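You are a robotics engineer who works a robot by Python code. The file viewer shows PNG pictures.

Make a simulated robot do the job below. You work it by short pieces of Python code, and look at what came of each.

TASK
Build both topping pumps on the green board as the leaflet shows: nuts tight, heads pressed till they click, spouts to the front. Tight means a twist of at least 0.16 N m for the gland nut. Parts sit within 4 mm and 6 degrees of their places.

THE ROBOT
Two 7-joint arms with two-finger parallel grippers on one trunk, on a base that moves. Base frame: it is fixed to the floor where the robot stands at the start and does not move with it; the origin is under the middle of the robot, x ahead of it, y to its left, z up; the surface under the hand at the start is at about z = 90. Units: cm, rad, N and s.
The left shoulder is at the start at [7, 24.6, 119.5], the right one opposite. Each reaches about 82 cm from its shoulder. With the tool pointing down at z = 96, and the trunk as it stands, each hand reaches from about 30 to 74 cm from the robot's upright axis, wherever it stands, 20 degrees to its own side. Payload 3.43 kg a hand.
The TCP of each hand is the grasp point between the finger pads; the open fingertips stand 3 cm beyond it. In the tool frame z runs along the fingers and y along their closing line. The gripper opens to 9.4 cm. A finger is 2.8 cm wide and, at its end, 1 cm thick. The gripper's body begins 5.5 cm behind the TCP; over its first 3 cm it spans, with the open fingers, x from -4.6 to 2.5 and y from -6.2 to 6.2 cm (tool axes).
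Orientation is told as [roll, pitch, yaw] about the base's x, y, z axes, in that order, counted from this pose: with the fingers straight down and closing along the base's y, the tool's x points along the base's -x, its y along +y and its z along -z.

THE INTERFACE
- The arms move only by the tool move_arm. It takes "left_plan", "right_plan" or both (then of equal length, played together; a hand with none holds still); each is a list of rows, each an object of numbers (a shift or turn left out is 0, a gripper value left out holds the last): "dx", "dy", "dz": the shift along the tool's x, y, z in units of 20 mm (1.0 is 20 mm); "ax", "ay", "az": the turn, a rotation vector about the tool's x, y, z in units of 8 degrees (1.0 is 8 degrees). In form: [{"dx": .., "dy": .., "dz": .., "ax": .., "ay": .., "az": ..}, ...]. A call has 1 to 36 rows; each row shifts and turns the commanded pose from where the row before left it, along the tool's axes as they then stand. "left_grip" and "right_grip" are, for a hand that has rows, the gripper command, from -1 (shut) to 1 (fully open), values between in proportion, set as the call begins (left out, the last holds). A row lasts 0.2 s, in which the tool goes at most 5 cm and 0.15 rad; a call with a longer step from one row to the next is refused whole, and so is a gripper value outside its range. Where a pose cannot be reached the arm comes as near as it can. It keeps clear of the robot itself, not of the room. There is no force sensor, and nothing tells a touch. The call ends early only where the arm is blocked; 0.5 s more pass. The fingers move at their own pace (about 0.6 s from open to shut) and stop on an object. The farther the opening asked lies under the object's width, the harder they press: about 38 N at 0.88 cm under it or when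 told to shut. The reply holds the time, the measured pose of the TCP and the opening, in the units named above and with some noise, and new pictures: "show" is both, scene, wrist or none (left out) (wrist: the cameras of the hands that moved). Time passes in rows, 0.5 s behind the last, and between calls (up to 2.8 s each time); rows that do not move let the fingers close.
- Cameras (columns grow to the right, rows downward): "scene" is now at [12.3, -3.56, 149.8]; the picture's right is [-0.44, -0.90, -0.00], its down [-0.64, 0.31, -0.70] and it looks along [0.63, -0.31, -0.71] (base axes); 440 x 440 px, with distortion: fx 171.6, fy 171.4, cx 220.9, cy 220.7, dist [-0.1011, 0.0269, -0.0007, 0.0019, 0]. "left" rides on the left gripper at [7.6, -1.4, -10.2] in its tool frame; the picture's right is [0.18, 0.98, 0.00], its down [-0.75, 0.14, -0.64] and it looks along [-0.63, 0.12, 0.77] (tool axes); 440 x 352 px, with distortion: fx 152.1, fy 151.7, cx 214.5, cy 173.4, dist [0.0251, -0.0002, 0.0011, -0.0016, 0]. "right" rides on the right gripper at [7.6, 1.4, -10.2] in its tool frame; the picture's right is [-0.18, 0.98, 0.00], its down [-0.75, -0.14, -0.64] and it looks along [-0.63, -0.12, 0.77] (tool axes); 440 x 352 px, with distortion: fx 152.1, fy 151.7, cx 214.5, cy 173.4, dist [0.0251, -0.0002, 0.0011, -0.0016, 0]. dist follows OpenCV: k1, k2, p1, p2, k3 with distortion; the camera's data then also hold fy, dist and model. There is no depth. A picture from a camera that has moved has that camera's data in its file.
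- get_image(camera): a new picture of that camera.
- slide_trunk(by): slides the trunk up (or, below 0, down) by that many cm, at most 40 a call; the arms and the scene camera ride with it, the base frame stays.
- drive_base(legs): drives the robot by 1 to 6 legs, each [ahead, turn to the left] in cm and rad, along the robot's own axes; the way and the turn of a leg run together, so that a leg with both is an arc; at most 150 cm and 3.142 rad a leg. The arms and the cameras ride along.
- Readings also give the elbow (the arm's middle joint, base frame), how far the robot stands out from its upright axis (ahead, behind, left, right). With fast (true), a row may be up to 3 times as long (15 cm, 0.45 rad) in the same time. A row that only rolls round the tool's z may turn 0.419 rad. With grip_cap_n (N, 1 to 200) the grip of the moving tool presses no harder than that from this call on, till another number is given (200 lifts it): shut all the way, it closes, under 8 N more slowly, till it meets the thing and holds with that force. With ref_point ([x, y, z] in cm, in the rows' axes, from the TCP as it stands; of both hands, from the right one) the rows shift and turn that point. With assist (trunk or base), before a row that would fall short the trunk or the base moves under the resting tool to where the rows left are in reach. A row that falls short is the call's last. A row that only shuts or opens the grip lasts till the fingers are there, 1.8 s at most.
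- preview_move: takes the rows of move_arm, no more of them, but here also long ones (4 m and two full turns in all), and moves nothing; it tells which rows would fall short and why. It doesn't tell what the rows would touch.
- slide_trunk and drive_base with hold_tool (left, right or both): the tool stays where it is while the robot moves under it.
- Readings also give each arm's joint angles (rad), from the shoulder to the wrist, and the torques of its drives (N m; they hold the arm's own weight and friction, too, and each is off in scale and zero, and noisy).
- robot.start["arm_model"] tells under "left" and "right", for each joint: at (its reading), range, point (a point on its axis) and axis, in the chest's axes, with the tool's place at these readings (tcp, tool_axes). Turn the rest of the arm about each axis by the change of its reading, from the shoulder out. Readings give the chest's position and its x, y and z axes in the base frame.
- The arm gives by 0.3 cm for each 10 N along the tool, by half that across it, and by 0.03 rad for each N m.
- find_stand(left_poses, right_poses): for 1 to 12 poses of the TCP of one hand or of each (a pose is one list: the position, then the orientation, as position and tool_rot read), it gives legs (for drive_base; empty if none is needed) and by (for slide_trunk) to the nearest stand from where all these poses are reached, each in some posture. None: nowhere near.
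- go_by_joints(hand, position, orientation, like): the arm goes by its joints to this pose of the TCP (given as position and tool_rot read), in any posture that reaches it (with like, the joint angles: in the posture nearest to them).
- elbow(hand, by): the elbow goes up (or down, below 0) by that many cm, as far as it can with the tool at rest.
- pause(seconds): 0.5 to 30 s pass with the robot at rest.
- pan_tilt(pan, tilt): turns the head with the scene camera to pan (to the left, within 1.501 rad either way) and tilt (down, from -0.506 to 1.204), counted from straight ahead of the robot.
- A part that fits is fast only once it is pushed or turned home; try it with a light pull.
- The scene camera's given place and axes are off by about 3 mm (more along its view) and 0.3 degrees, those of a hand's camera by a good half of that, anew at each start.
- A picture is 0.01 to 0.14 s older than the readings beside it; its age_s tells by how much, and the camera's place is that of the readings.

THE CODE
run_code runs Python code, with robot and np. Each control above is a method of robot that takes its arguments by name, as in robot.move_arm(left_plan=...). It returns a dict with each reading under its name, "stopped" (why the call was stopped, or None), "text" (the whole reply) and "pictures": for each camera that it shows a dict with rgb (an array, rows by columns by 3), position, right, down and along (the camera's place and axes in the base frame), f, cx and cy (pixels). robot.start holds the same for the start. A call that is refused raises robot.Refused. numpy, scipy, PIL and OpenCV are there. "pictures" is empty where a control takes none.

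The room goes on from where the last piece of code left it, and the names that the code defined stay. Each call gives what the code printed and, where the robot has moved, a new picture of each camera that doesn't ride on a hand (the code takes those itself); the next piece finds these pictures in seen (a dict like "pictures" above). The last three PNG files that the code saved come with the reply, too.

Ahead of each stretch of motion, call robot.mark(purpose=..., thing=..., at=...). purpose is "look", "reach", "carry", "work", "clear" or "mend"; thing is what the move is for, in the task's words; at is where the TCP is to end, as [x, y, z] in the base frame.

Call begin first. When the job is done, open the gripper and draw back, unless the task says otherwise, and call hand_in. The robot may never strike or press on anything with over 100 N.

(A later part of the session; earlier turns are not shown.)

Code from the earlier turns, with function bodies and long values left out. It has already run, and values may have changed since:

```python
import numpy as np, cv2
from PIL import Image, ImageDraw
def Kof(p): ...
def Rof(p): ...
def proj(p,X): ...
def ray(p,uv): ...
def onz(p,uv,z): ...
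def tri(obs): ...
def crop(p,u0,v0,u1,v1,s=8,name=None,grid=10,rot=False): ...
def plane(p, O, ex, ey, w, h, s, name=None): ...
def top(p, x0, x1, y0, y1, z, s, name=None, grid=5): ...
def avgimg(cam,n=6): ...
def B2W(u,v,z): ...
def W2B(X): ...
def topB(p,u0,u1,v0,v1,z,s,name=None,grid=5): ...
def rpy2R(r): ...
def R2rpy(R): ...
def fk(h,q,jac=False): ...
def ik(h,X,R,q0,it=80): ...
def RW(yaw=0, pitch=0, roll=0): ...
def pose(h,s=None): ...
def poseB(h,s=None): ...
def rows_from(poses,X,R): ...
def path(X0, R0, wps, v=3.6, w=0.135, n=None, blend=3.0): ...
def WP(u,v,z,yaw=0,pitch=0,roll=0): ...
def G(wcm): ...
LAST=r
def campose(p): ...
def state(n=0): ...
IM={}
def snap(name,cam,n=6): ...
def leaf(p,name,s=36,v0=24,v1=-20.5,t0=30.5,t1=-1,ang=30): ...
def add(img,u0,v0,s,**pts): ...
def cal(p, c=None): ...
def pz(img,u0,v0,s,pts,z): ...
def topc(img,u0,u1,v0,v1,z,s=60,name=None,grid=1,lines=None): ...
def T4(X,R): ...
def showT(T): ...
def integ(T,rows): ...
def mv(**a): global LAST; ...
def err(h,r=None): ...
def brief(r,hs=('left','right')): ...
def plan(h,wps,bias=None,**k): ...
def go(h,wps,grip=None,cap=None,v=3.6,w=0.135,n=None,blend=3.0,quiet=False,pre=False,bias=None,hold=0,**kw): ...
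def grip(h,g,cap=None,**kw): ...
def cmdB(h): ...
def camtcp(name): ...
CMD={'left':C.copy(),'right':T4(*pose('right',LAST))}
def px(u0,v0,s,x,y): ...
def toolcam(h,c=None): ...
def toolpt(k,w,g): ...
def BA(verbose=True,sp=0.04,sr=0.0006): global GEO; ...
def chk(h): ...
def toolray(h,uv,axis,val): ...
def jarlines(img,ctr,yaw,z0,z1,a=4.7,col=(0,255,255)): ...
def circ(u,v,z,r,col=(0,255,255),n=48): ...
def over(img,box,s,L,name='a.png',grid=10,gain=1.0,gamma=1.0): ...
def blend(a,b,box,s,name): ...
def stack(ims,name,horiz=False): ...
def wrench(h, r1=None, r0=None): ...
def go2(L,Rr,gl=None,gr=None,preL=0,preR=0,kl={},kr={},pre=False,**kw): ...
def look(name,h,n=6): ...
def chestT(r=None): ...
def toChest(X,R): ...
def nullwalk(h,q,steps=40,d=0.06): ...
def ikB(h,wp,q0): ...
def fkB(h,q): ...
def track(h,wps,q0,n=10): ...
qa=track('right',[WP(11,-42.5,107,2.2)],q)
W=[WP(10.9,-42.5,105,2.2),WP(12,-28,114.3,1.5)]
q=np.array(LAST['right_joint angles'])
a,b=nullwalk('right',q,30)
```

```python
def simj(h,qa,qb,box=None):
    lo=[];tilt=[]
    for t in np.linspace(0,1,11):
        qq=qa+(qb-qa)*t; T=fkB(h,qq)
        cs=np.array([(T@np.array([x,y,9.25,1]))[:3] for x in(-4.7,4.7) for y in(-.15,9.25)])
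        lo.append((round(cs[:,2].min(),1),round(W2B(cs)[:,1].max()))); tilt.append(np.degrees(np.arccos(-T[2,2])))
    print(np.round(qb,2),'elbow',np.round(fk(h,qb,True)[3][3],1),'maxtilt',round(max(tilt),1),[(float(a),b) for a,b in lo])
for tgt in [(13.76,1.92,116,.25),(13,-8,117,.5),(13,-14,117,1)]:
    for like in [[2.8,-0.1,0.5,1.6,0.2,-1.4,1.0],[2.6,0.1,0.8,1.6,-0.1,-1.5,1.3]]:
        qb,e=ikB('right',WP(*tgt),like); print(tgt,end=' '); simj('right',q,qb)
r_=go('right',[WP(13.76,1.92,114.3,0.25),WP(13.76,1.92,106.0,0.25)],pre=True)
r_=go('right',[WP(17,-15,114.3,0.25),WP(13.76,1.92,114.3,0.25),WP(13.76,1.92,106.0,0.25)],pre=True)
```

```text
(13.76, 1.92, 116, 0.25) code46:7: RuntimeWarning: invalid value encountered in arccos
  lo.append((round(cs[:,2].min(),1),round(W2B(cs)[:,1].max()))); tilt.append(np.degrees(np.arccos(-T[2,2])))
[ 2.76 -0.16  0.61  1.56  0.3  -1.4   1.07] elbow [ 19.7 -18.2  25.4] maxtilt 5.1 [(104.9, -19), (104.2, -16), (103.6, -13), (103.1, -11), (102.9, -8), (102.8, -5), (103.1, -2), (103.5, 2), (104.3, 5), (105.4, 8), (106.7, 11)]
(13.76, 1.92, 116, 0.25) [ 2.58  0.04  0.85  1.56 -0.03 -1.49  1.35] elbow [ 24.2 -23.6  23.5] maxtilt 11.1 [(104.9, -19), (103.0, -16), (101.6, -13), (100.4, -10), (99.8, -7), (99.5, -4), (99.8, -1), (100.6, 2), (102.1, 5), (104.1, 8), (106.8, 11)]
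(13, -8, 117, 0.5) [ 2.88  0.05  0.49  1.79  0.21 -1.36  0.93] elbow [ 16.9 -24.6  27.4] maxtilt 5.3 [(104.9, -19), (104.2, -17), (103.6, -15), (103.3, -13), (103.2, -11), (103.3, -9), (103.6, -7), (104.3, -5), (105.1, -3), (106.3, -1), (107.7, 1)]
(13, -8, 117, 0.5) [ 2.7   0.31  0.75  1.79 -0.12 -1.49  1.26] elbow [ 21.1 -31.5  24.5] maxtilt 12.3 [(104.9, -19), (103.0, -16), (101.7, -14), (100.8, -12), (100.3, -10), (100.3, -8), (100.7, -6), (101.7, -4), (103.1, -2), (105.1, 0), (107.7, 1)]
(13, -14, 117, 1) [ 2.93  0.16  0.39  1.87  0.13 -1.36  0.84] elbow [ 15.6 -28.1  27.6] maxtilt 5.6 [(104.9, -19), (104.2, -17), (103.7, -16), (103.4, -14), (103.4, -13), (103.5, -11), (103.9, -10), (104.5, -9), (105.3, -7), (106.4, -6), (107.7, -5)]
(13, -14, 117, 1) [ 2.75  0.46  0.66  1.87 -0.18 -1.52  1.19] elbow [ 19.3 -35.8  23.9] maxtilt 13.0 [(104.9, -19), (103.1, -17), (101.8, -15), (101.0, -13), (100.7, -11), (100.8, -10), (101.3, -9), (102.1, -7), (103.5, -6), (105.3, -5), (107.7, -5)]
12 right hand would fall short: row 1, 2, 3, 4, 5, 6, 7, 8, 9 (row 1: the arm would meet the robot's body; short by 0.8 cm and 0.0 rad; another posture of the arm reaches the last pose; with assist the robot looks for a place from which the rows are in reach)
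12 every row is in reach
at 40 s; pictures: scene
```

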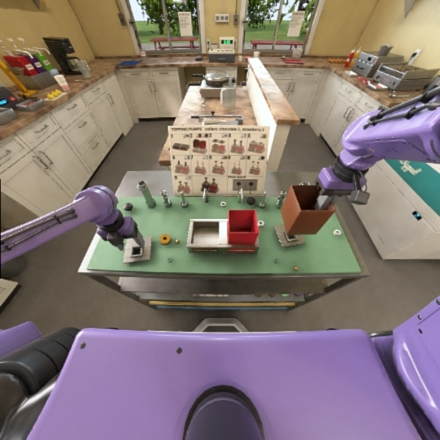

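```python
go('right',[WP(17,-15,114.3,0.25),WP(13.76,1.92,114.3,0.25),WP(13.76,1.92,106.0,0.25)])
look('R4','right'); snap('S6','scene'); print(LAST['right_elbow'])
blend('R3','R4',(160,20,440,220),5,'b.png')
a=topc('R4',7,12,-3,13,96.1,100); b=topc('R4',7,12,-3,13,camtcp('R4')[0][2]-9.2,100); stack([a,b],'a.png')
```

```text
right [ 13.87   2.02 105.92] [ 0.36 -0.17 -0.  ] w 0.69 | meas-cmd [ 0.11  0.1  -0.08] [-0.    0.17  0.11] | q [ 2.61 -0.2   0.59  1.66  0.13 -1.1   1.01]
R4 cam-tcp [ 13.84   2.04 106.05] [ 0.53 -0.26  0.07] cam-cmd [0.08 0.12 0.05] [ 0.28 -0.26  0.07]
[34.64, -42.85, 142.39]
at 43 s; pictures: scene, b.png, a.png
```

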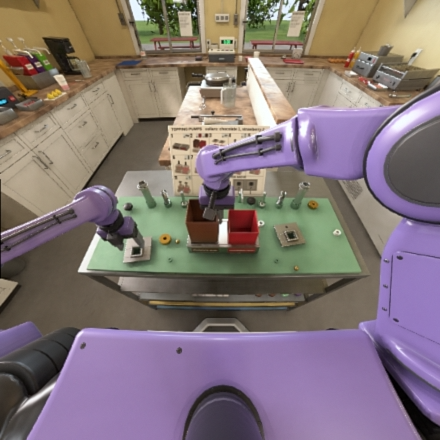

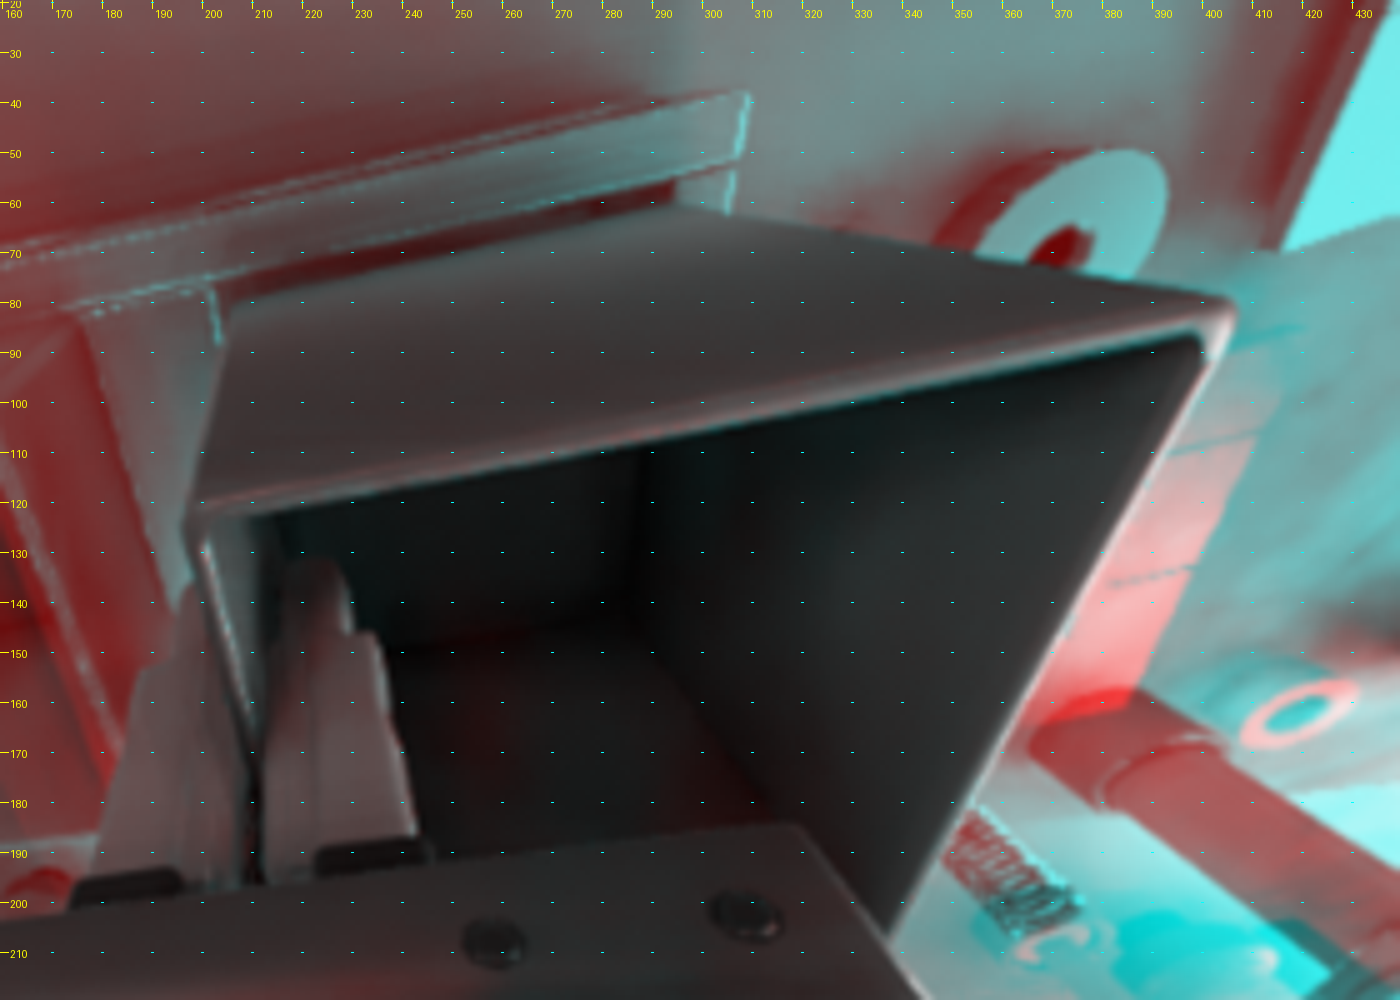

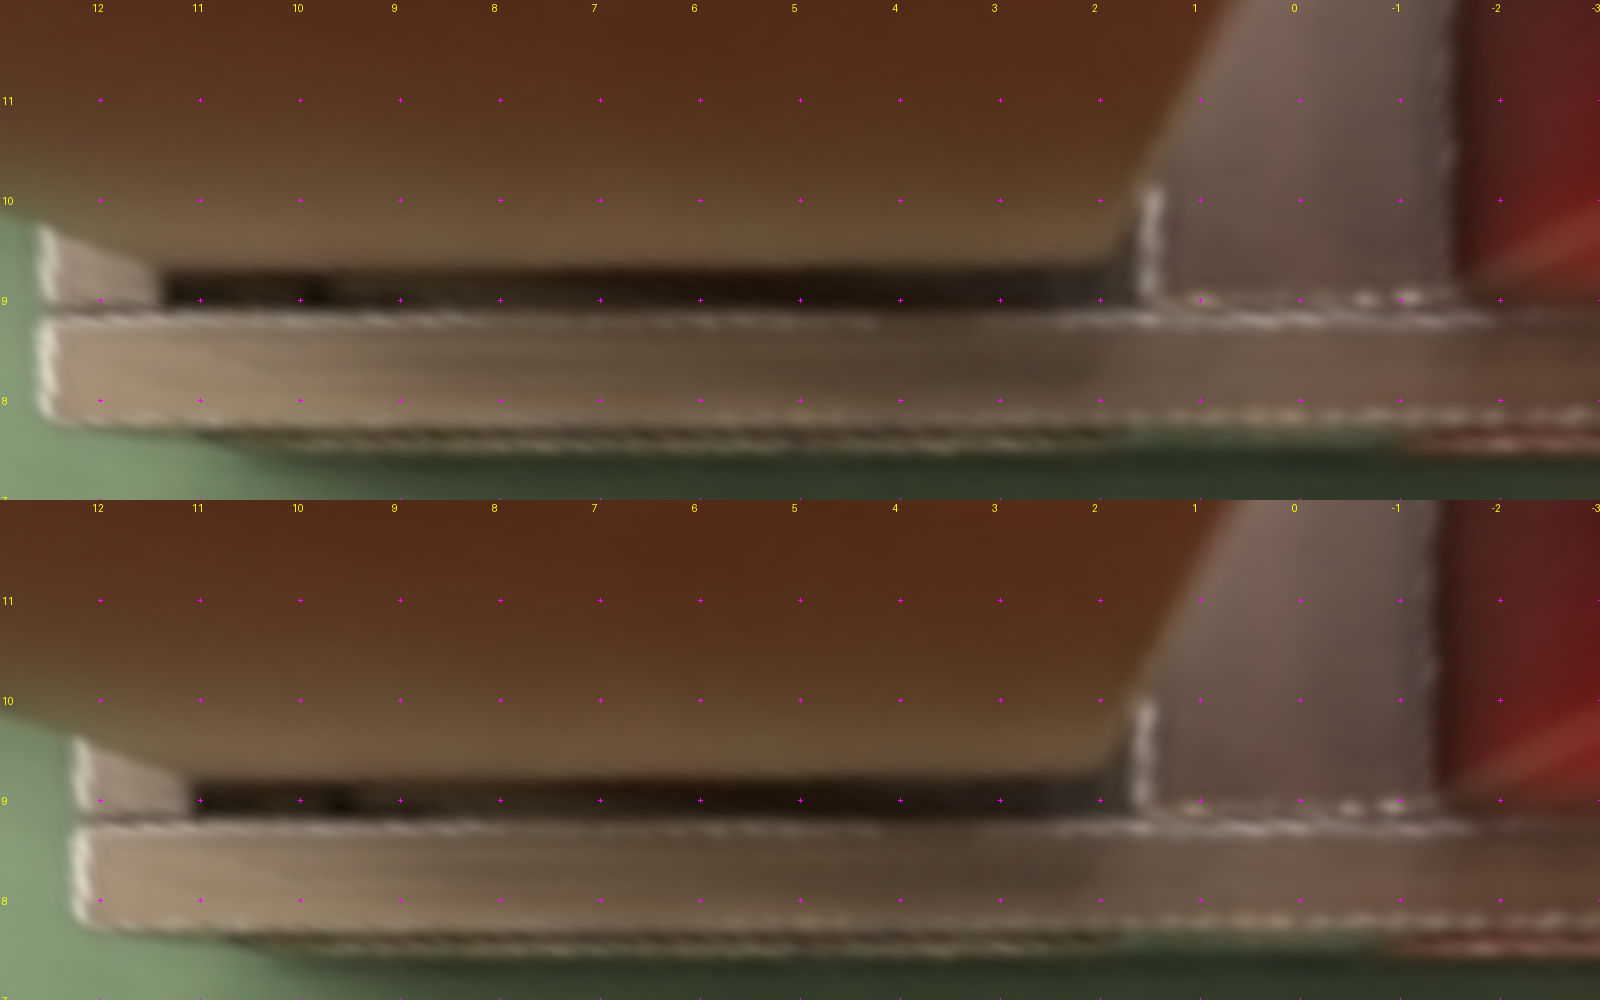

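```python
r0=LAST
go('right',[WP(13.54,1.82,105.6,0.15),WP(13.54,1.82,104.6,0.15)],n=3,blend=0)
look('R5','right'); print(wrench('right',LAST,r0))
blend('R4','R5',(160,20,440,220),5,'b.png')
topc('R5',7,12,-3,13,96.1,100,'a.png')
```

```text
right [ 13.54   1.9  104.56] [ 0.07 -0.29 -0.06] w 0.69 | meas-cmd [ 0.    0.08 -0.04] [-0.06  0.29 -0.07] | q [ 2.57 -0.18  0.62  1.68  0.04 -1.07  1.06]
R5 cam-tcp [ 13.45   1.95 104.49] [ 0.01 -0.29 -0.09] cam-cmd [-0.09  0.13 -0.11] [-0.14 -0.29 -0.09]
(array([-0.6, -1.6, -0.6]), array([ 0.33, -0.13,  0.03]))
at 44 s; pictures: scene, b.png, a.png
```

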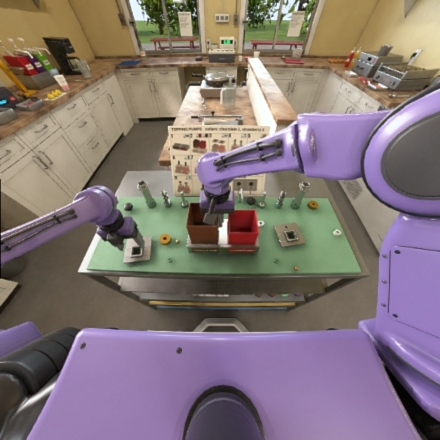

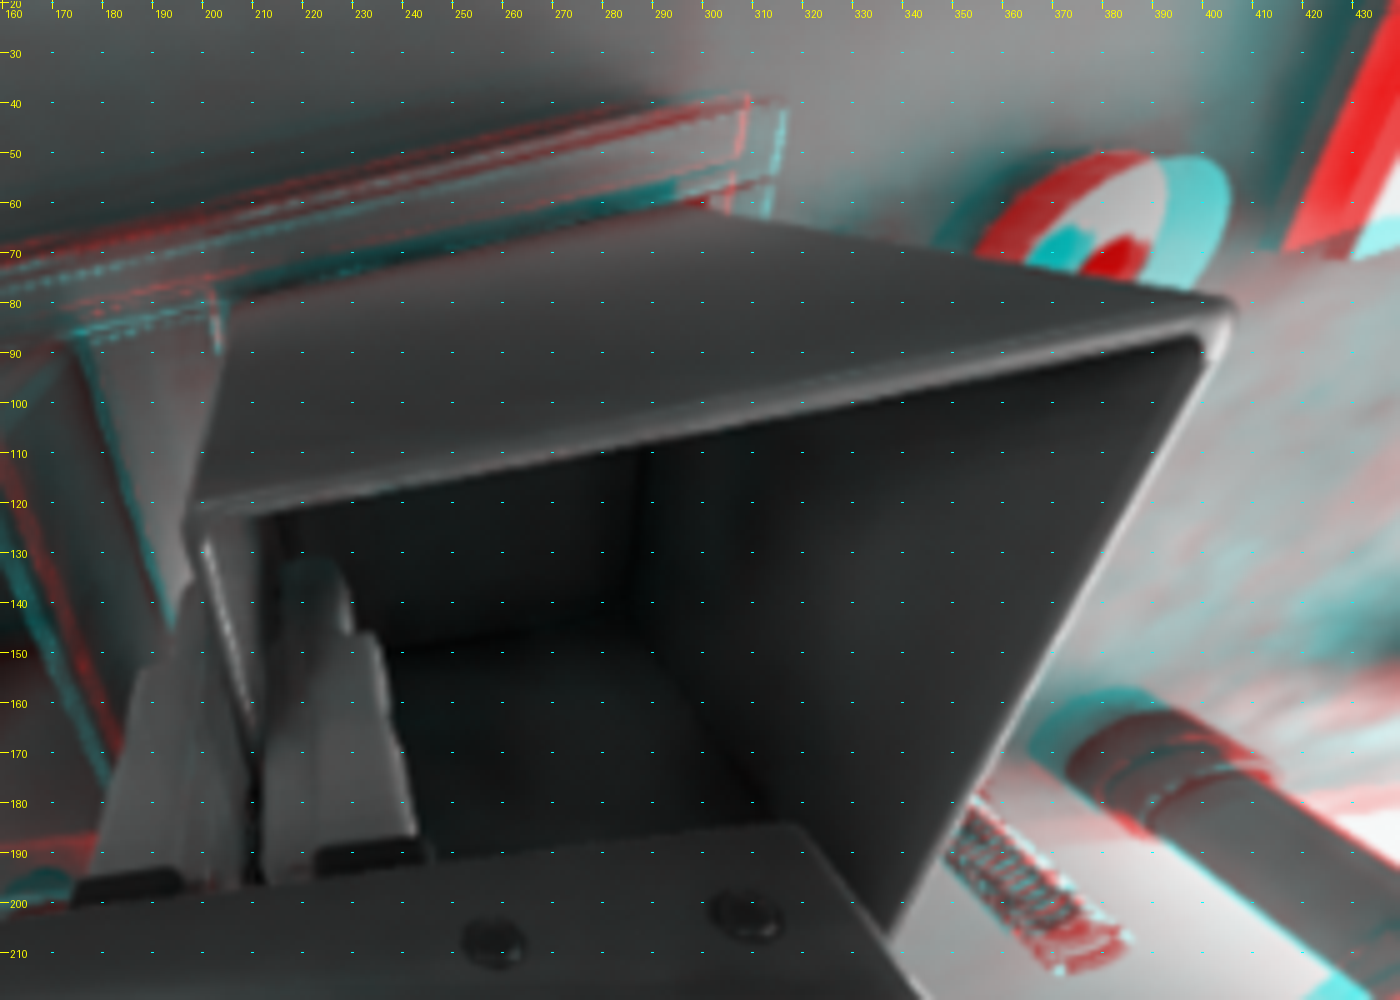

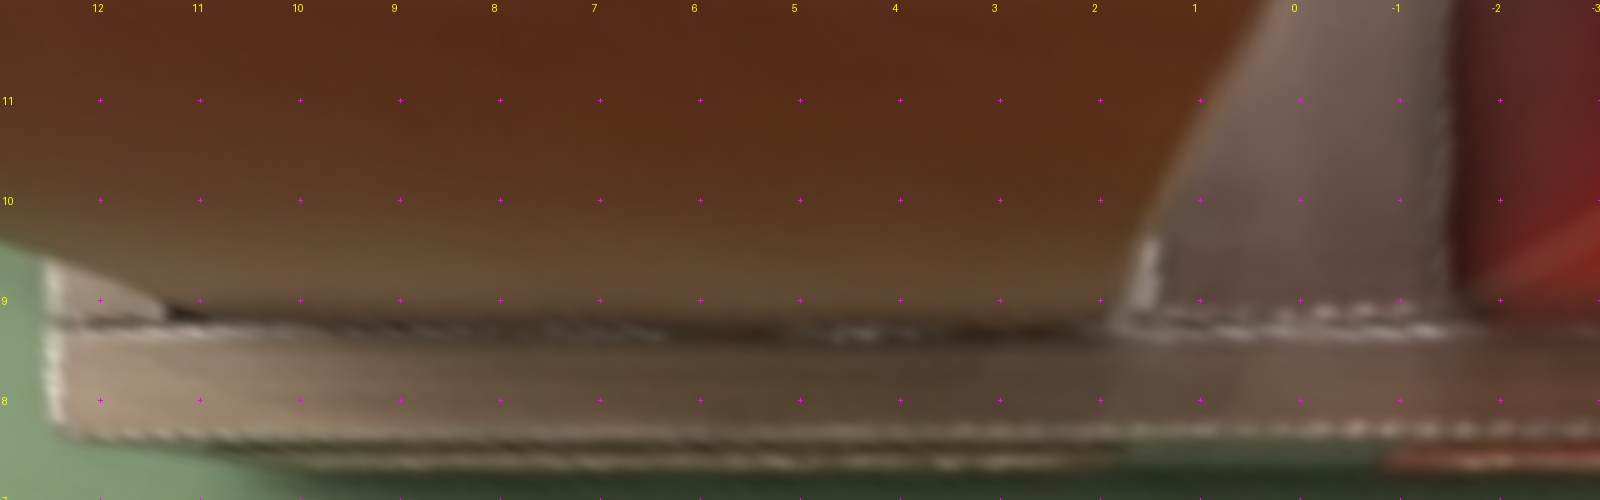

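```python
r0=LAST
go('right',[WP(13.62,1.82,100.6,0.15)],v=1.5)
look('R6','right'); print(wrench('right',LAST,r0))
blend('R5','R6',(160,20,440,220),5,'b.png')
```

```text
right [ 13.68   1.95 100.95] [-0.04 -0.29  0.06] w 0.69 | meas-cmd [0.06 0.13 0.35] [ 0.06  0.29 -0.19] | q [ 2.5  -0.22  0.58  1.68  0.   -0.97  1.03]
R6 cam-tcp [ 13.65   2.01 100.99] [-0.01 -0.25 -0.03] cam-cmd [0.03 0.19 0.39] [-0.16 -0.25 -0.03]
(array([3. , 1.1, 5.5]), array([-0.32,  0.35, -0.  ]))
at 46 s; pictures: scene, b.png
```

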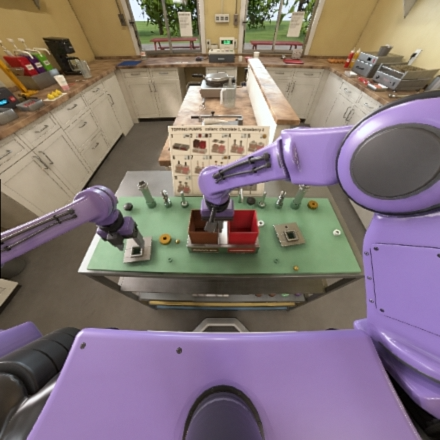

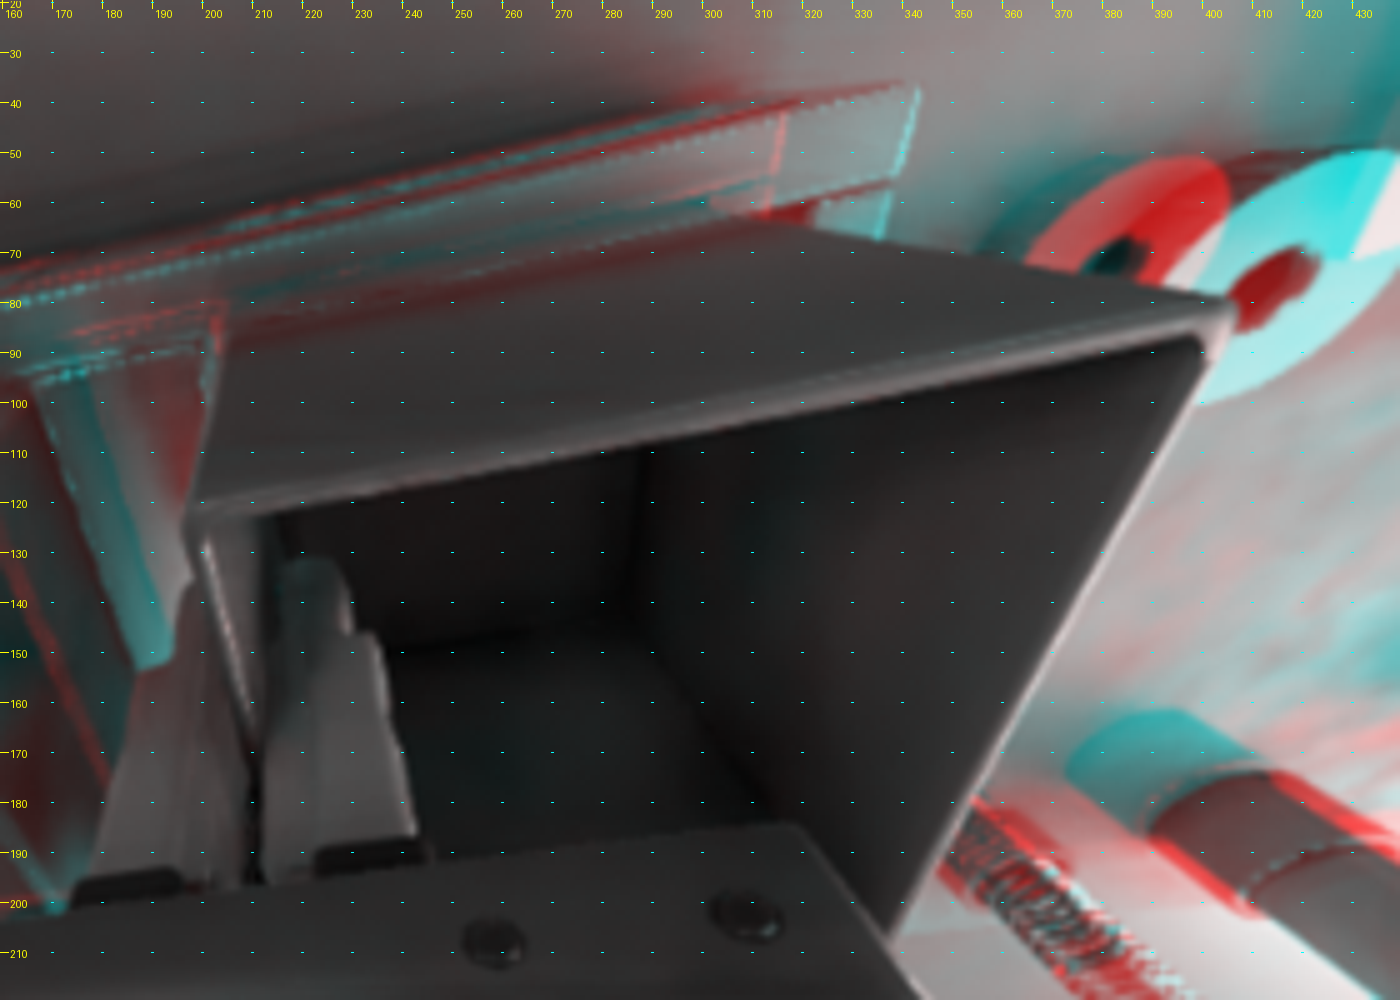

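```python
robot.mark(purpose="clear",thing="brown chocolate jar",at=B2W(13.65,1.85,109).tolist())
go('right',[WP(13.65,1.85,100.9,0.15),WP(13.65,1.85,109,0.15)],grip=G(1.7),v=3.0,n=5)
look('R7','right')
robot.mark(purpose="reach",thing="lids",at=B2W(7.06,31.4,95.75).tolist())
Rw=[WP(14,-14,110,70),WP(14.4,-23,105,140),WP(14.44,-25.9,100,189.3)]
Lw=[WP(7.02,31.4,95.75,-171)]
go2(Lw,Rw,gr=G(6.2),kl=dict(v=1.2),kr=dict(w=0.14))
look('L14','left'); look('R8','right'); snap('S7','scene')
topc('R7',7,21,-13,13,103.25,55,'a.png')
topc('L14',1,16,24,39,92.58,70,'b.png')
crop(IM['R8'],0,0,440,240,4,'c.png',grid=20)
```

```text
right [ 13.72   1.87 109.08] [ 0.07 -0.29  0.06] w 1.69 | meas-cmd [0.07 0.02 0.08] [ 0.06  0.29 -0.08] | q [ 2.63 -0.15  0.64  1.64  0.11 -1.2   1.08]
R7 cam-tcp [ 13.72   1.94 109.01] [ 0.04 -0.15  0.03] cam-cmd [0.07 0.09 0.01] [-0.11 -0.15  0.03]
left [ 6.93 31.47 95.67] [-170.79   -0.15   -0.14] w 6.15 | meas-cmd [-0.09  0.07 -0.08] [-0.14  0.15  0.21] | q [ 1.94  1.41  1.03  2.24 -1.12 -1.68 -1.66]
right [ 14.55 -25.87  99.95] [-170.79    0.08    0.24] w 6.19 | meas-cmd [ 0.11  0.03 -0.05] [ 0.24 -0.08 -0.09] | q [ 2.2   1.03  0.83  2.   -0.9  -1.53 -2.02]
L14 cam-tcp [ 7.12 31.46 95.71] [-170.7    -0.17   -0.14] cam-cmd [ 0.1   0.06 -0.04] [ 0.3  -0.17 -0.14]
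R8 cam-tcp [ 14.58 -25.72 100.  ] [-170.84    0.03    0.21] cam-cmd [0.14 0.18 0.  ] [-0.14  0.03  0.21]
at 53 s; pictures: scene, a.png, b.png, c.png
```

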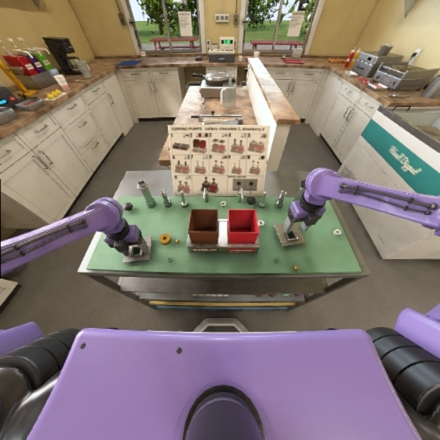

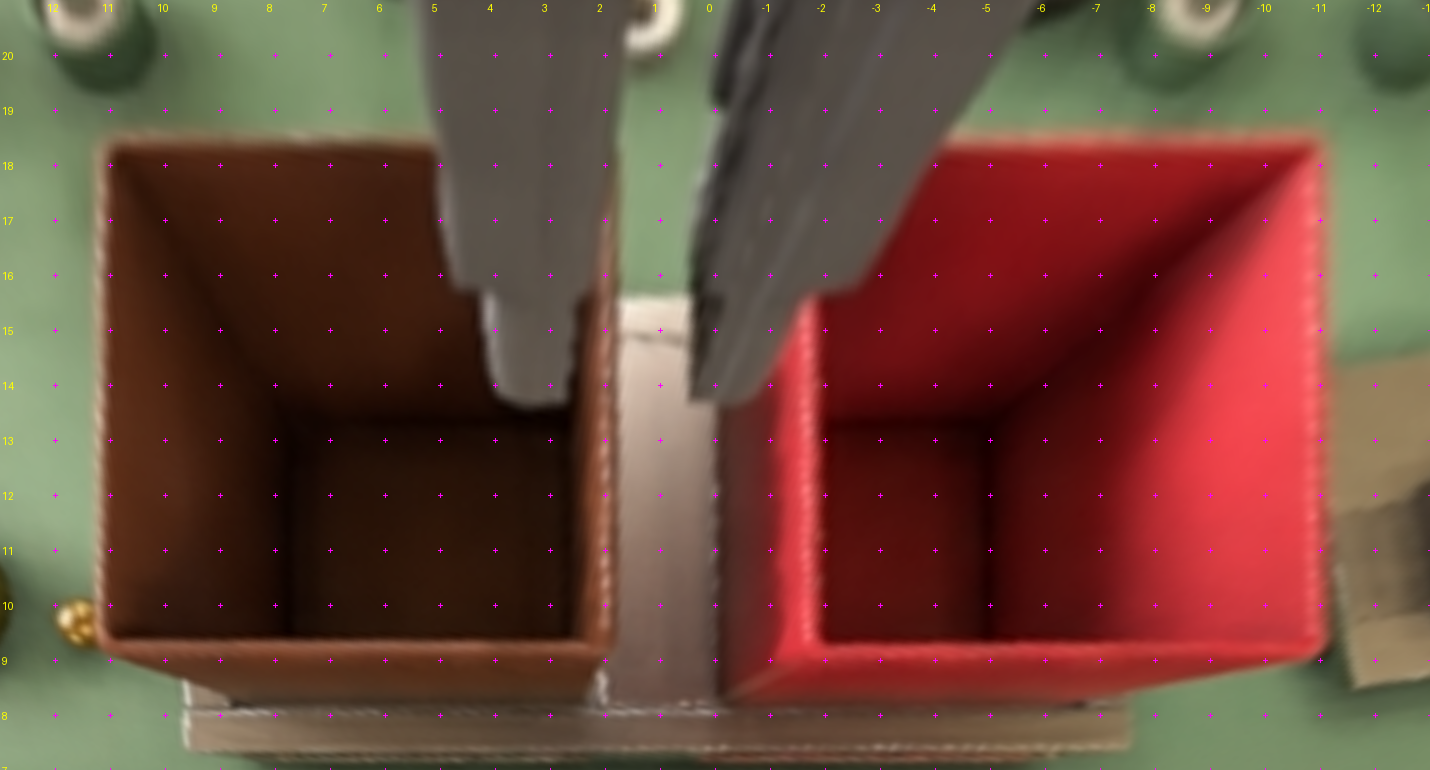

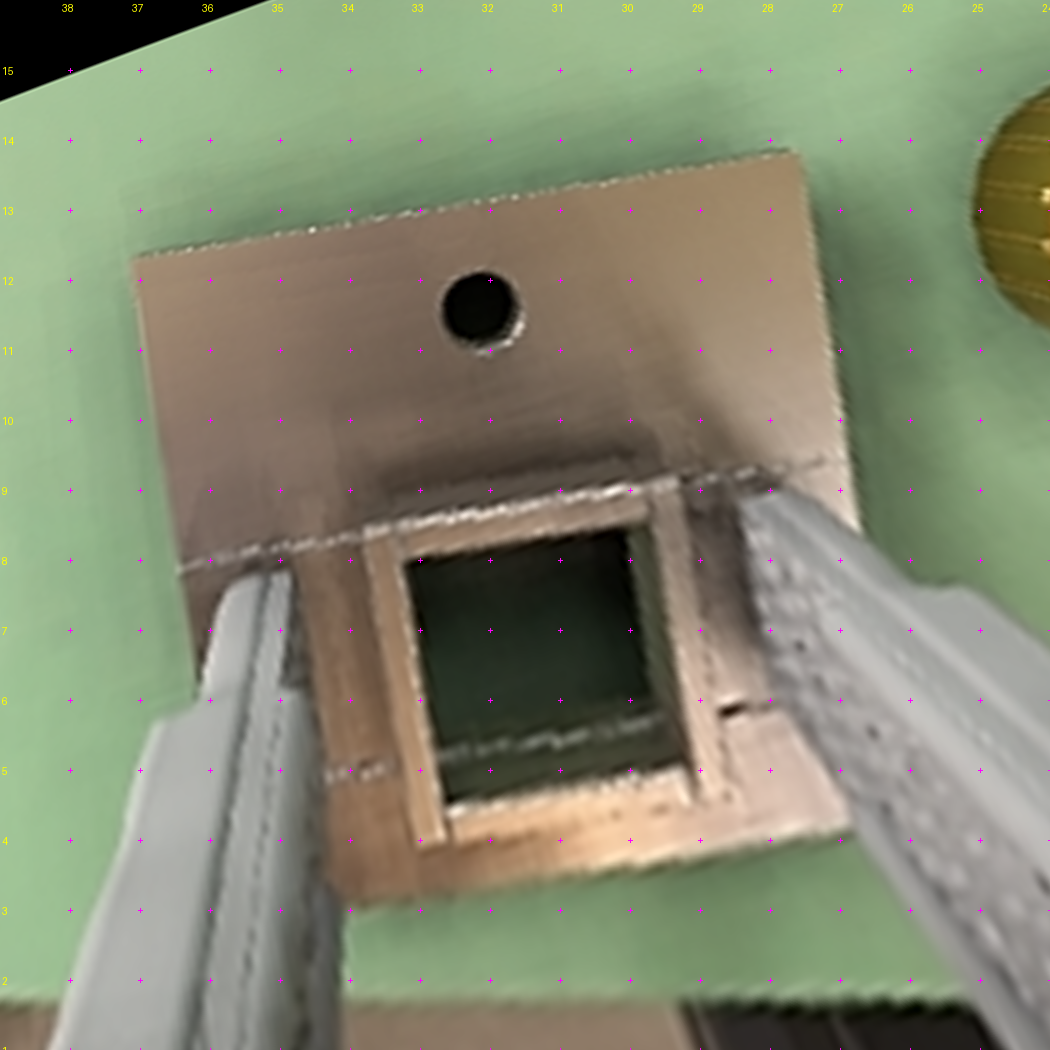

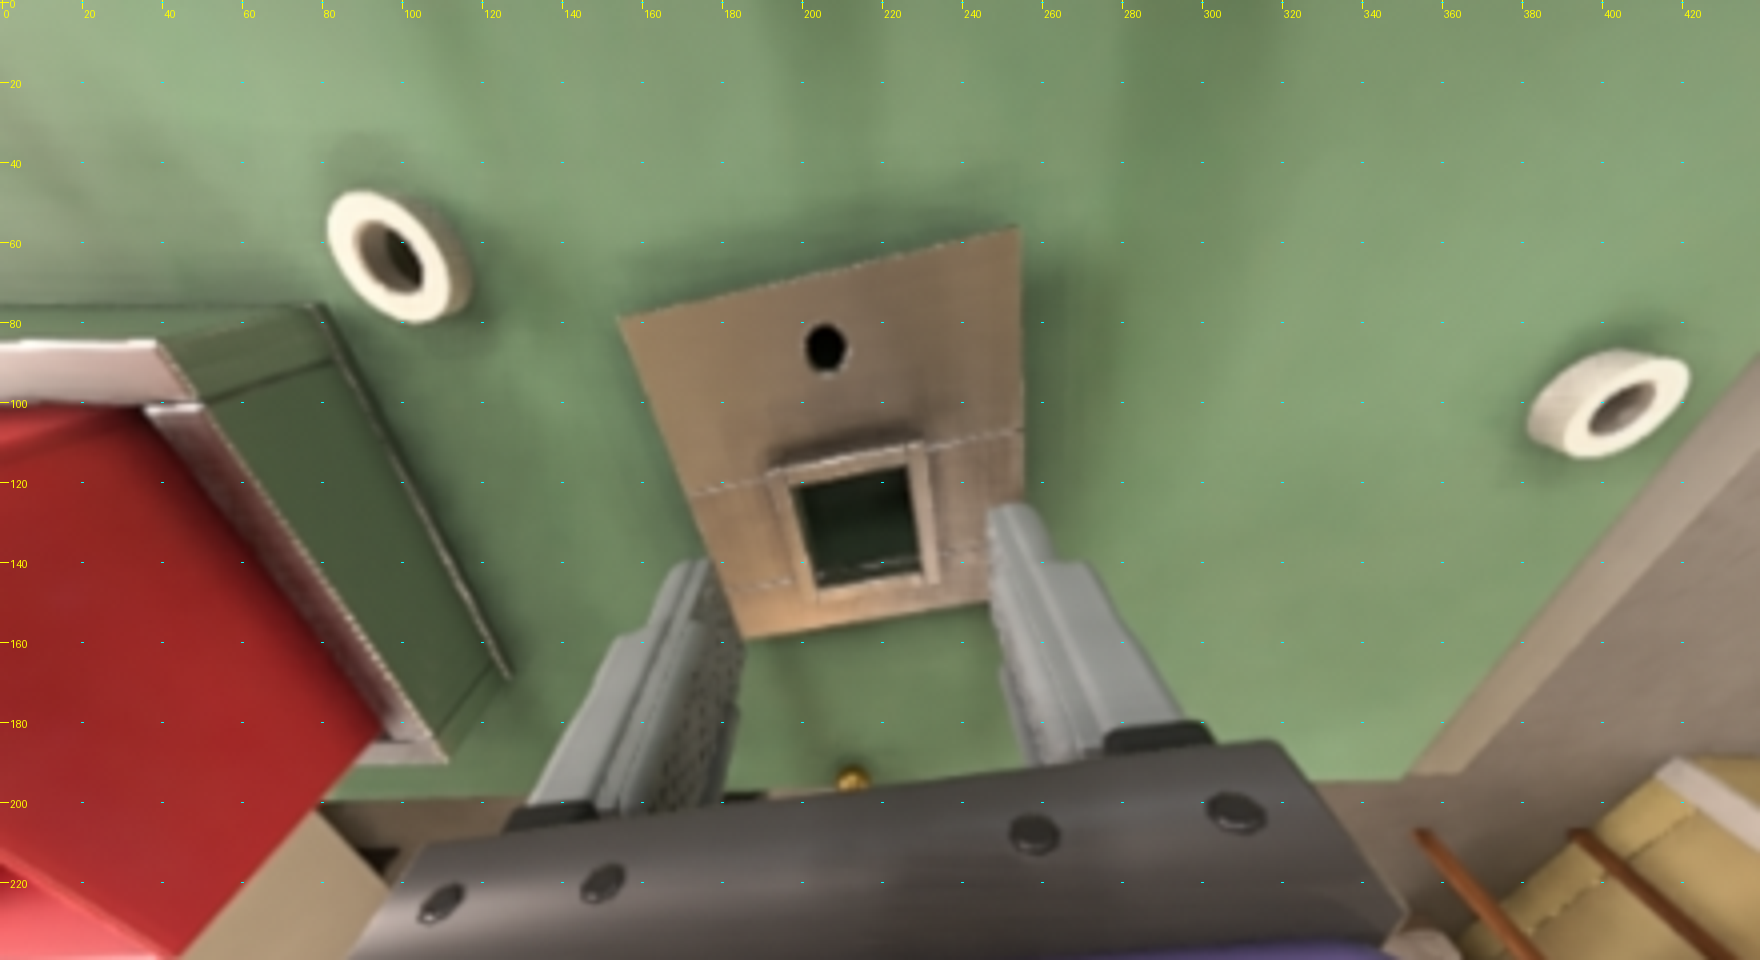

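```python
grip('left',-1,cap=30)
look('L15','left')
crop(IM['R8'],20,35,280,205,6,'a.png')
crop(IM['L15'],130,50,310,200,8,'b.png')
```

```text
left [ 6.96 31.48 95.65] [-170.79   -0.15   -0.14] w 4.25 | meas-cmd [-0.06  0.08 -0.1 ] [-0.14  0.15  0.21] | q [ 1.94  1.41  1.03  2.24 -1.12 -1.68 -1.66]
L15 cam-tcp [ 7.15 31.46 95.69] [-170.7    -0.18   -0.14] cam-cmd [ 0.13  0.06 -0.06] [ 0.3  -0.18 -0.14]
at 54 s; pictures: scene, a.png, b.png
```

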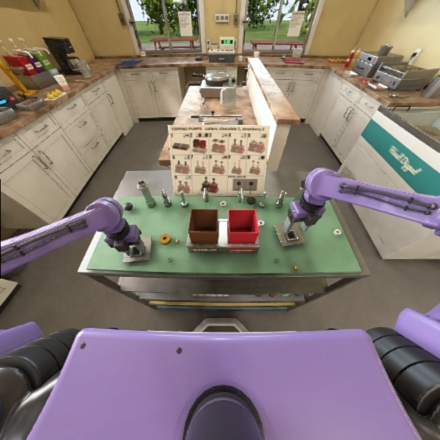

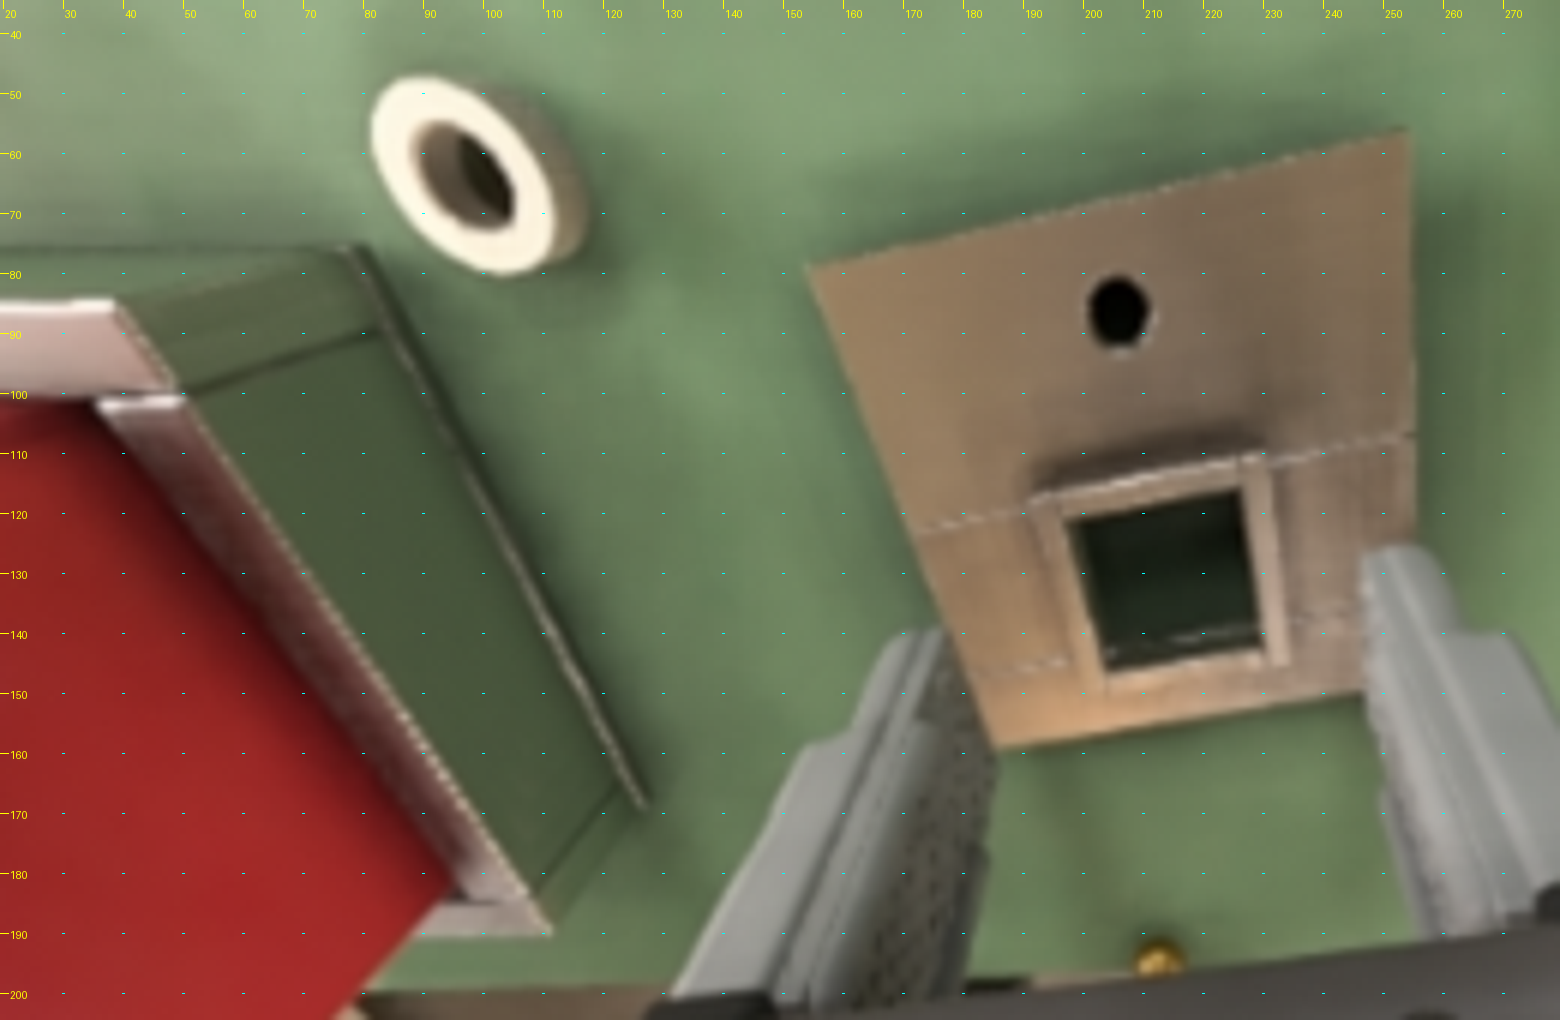

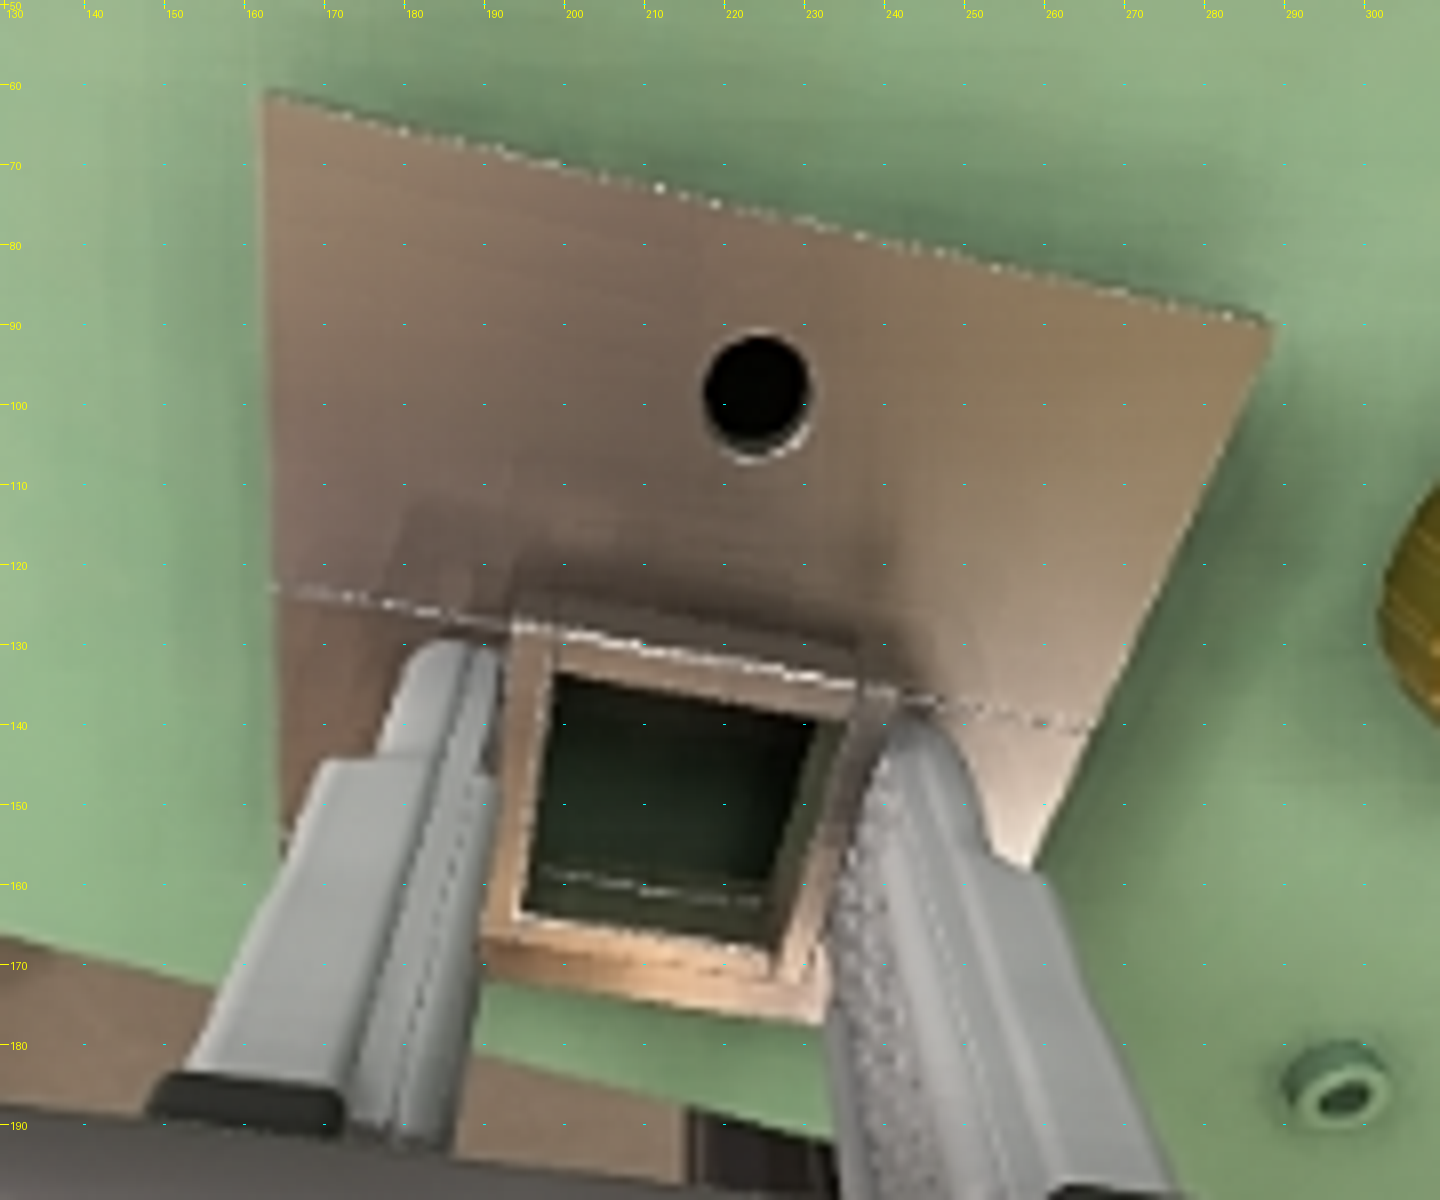

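```python
add('R8',20,35,6,colA=(463,175),railBR=(113,299),railFR=(553,935),lidR_BL=(803,265),lidR_BR=(1412,126),lidR_FL=(994,750),lidR_h=(1119,314),bossR_BL=(1026,498),bossR_BR=(1270,450),bossR_FR=(1291,667))
add('R8',0,0,4,colC=(1623,409))
BA(['boss','lidR','col','rail'],sp=0.06,sr=0.0008)
topc('R8',8,23,-33,-18,92.52,70,'a.png')
def toolplane(img,z,x0,x1,y0,y1,s=70,name=None):
    # view of the tool plane z; up = -x (away from camera), left = +y
    p=toolcam(IM[img]['cam']); p['rgb']=IM[img]['rgb']
    im=plane(p,[x0,y1,z],[0,-1,0],[1,0,0],y1-y0,x1-x0,s); d=ImageDraw.Draw(im)
    for x in np.arange(np.ceil(x0),x1):
        d.text((2,(x-x0)*s-5),'%g'%x,fill=(255,255,0))
        for y in np.arange(np.ceil(y0),y1):
            a,b=(y1-y)*s,(x-x0)*s; d.line([a-2,b,a+2,b],fill=(255,0,255)); d.line([a,b-2,a,b+2],fill=(255,0,255))
    for y in np.arange(np.ceil(y0),y1): d.text(((y1-y)*s-8,2),'%g'%y,fill=(255,255,0))
    if name: im.save(name)
    return im
toolplane('L15',3.11,-5,8,-6,6,80,'b.png')
```

```text
left [ 0.006  0.047 -0.029] [-0.063  0.183  0.053] sd [0.021 0.063 0.078] [0.089 0.057 0.05 ] [  7.58  -1.41 -10.25]
right [0.052 0.1   0.308] [-0.307 -0.019  0.148] sd [0.021 0.063 0.077] [0.091 0.06  0.054] [  7.32   1.42 -10.03]
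scene [ 0.009 -0.12  -0.061] [ 0.074  0.011 -0.083] sd [0.141 0.163 0.102] [0.134 0.098 0.063] 
geo [ 2.41 -6.5   3.94  2.17  1.31 -1.27  2.99  0.09] tool res [0.1 0.  0.1 0.3 0.2 0.2 0.3 2.3 0.3 0.3 2.7 0.2 0.2 0.2 0.2 0.3 0.2 1.  1.6]
railFR [  7.86 -12.4   96.11] sd [0.04 0.04 0.11] L1:0.2 R1:0.4 S1:0.4 L0:0.1 R0:0.2 S0:0.6 L7:0.1 R8:0.1
railFL [ 7.83 12.52 96.22] sd [0.04 0.05 0.11] L1:0.2 S1:0.7 L0:0.2 R0:0.1 L13:0.1
railBL [19.73 12.59 96.25] sd [0.13 0.08 0.23] L1:0.2 S1:0.1 S0:0.3
railBR [ 19.78 -12.44  96.15] sd [0.04 0.04 0.11] L1:0.4 R1:0.9 S1:0.3 L0:1.2 R0:0.0 R8:0.2
colA [ 20.76 -15.2   92.38] sd [0.04 0.05 0.12] L1:0.4 R1:0.2 S1:0.2 R0:0.5 R2:0.2 R8:0.2
lidR_FR [ 11.51 -31.29  92.51] sd [0.06 0.2  0.3 ] L1:0.0 S1:0.1
lidR_FL [  9.96 -21.69  92.5 ] sd [0.04 0.04 0.11] L1:0.5 R1:0.7 S1:0.5 R0:0.4 R2:0.2 L7:0.1 R8:0.2
lidR_BL [ 19.57 -20.09  92.58] sd [0.04 0.04 0.11] L1:0.3 R1:0.2 S1:0.3 R0:0.3 R2:0.1 R8:0.2
lidR_BR [ 21.1  -29.68  92.61] sd [0.05 0.06 0.19] L1:0.6 S1:0.3 R8:0.2
lidR_h [ 18.79 -25.17  92.58] sd [0.04 0.05 0.13] L1:0.1 R1:0.3 S1:0.1 R0:0.4 R8:0.3
colC [ 16.5  -46.26  92.13] sd [0.06 0.08 0.14] R1:0.1 R8:0.0
colB [30.79  0.   92.29] sd [0.09 0.06 0.13] R1:0.0 L1:0.3 S1:0.2 L0:0.1 S0:0.0
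bossL_FR [ 5.29 28.95 93.39] sd [0.05 0.05 0.13] L1:0.8 S1:0.3 L13:0.4
bossL_FL [ 4.62 33.13 93.53] sd [0.06 0.05 0.13] L1:0.5 S1:0.6 L13:0.3
bossL_BL [ 8.8  33.9  93.56] sd [0.05 0.05 0.15] L1:0.8 S1:0.7 L13:0.3
bossL_BR [ 9.51 29.64 93.65] sd [0.05 0.05 0.13] L1:0.3 S1:0.3 L13:0.1
bossR_FR [ 12.54 -28.27  93.38] sd [0.05 0.05 0.14] L1:0.7 R1:0.3 R8:0.6
bossR_FL [ 11.88 -24.13  93.52] sd [0.05 0.05 0.14] L1:0.2 R1:0.2
bossR_BL [ 16.16 -23.38  93.61] sd [0.05 0.05 0.13] L1:0.4 R1:0.5 R8:0.2
bossR_BR [ 16.86 -27.66  93.52] sd [0.05 0.05 0.14] L1:0.5 R1:0.3 R8:0.3
at 54 s; pictures: a.png, b.png
```

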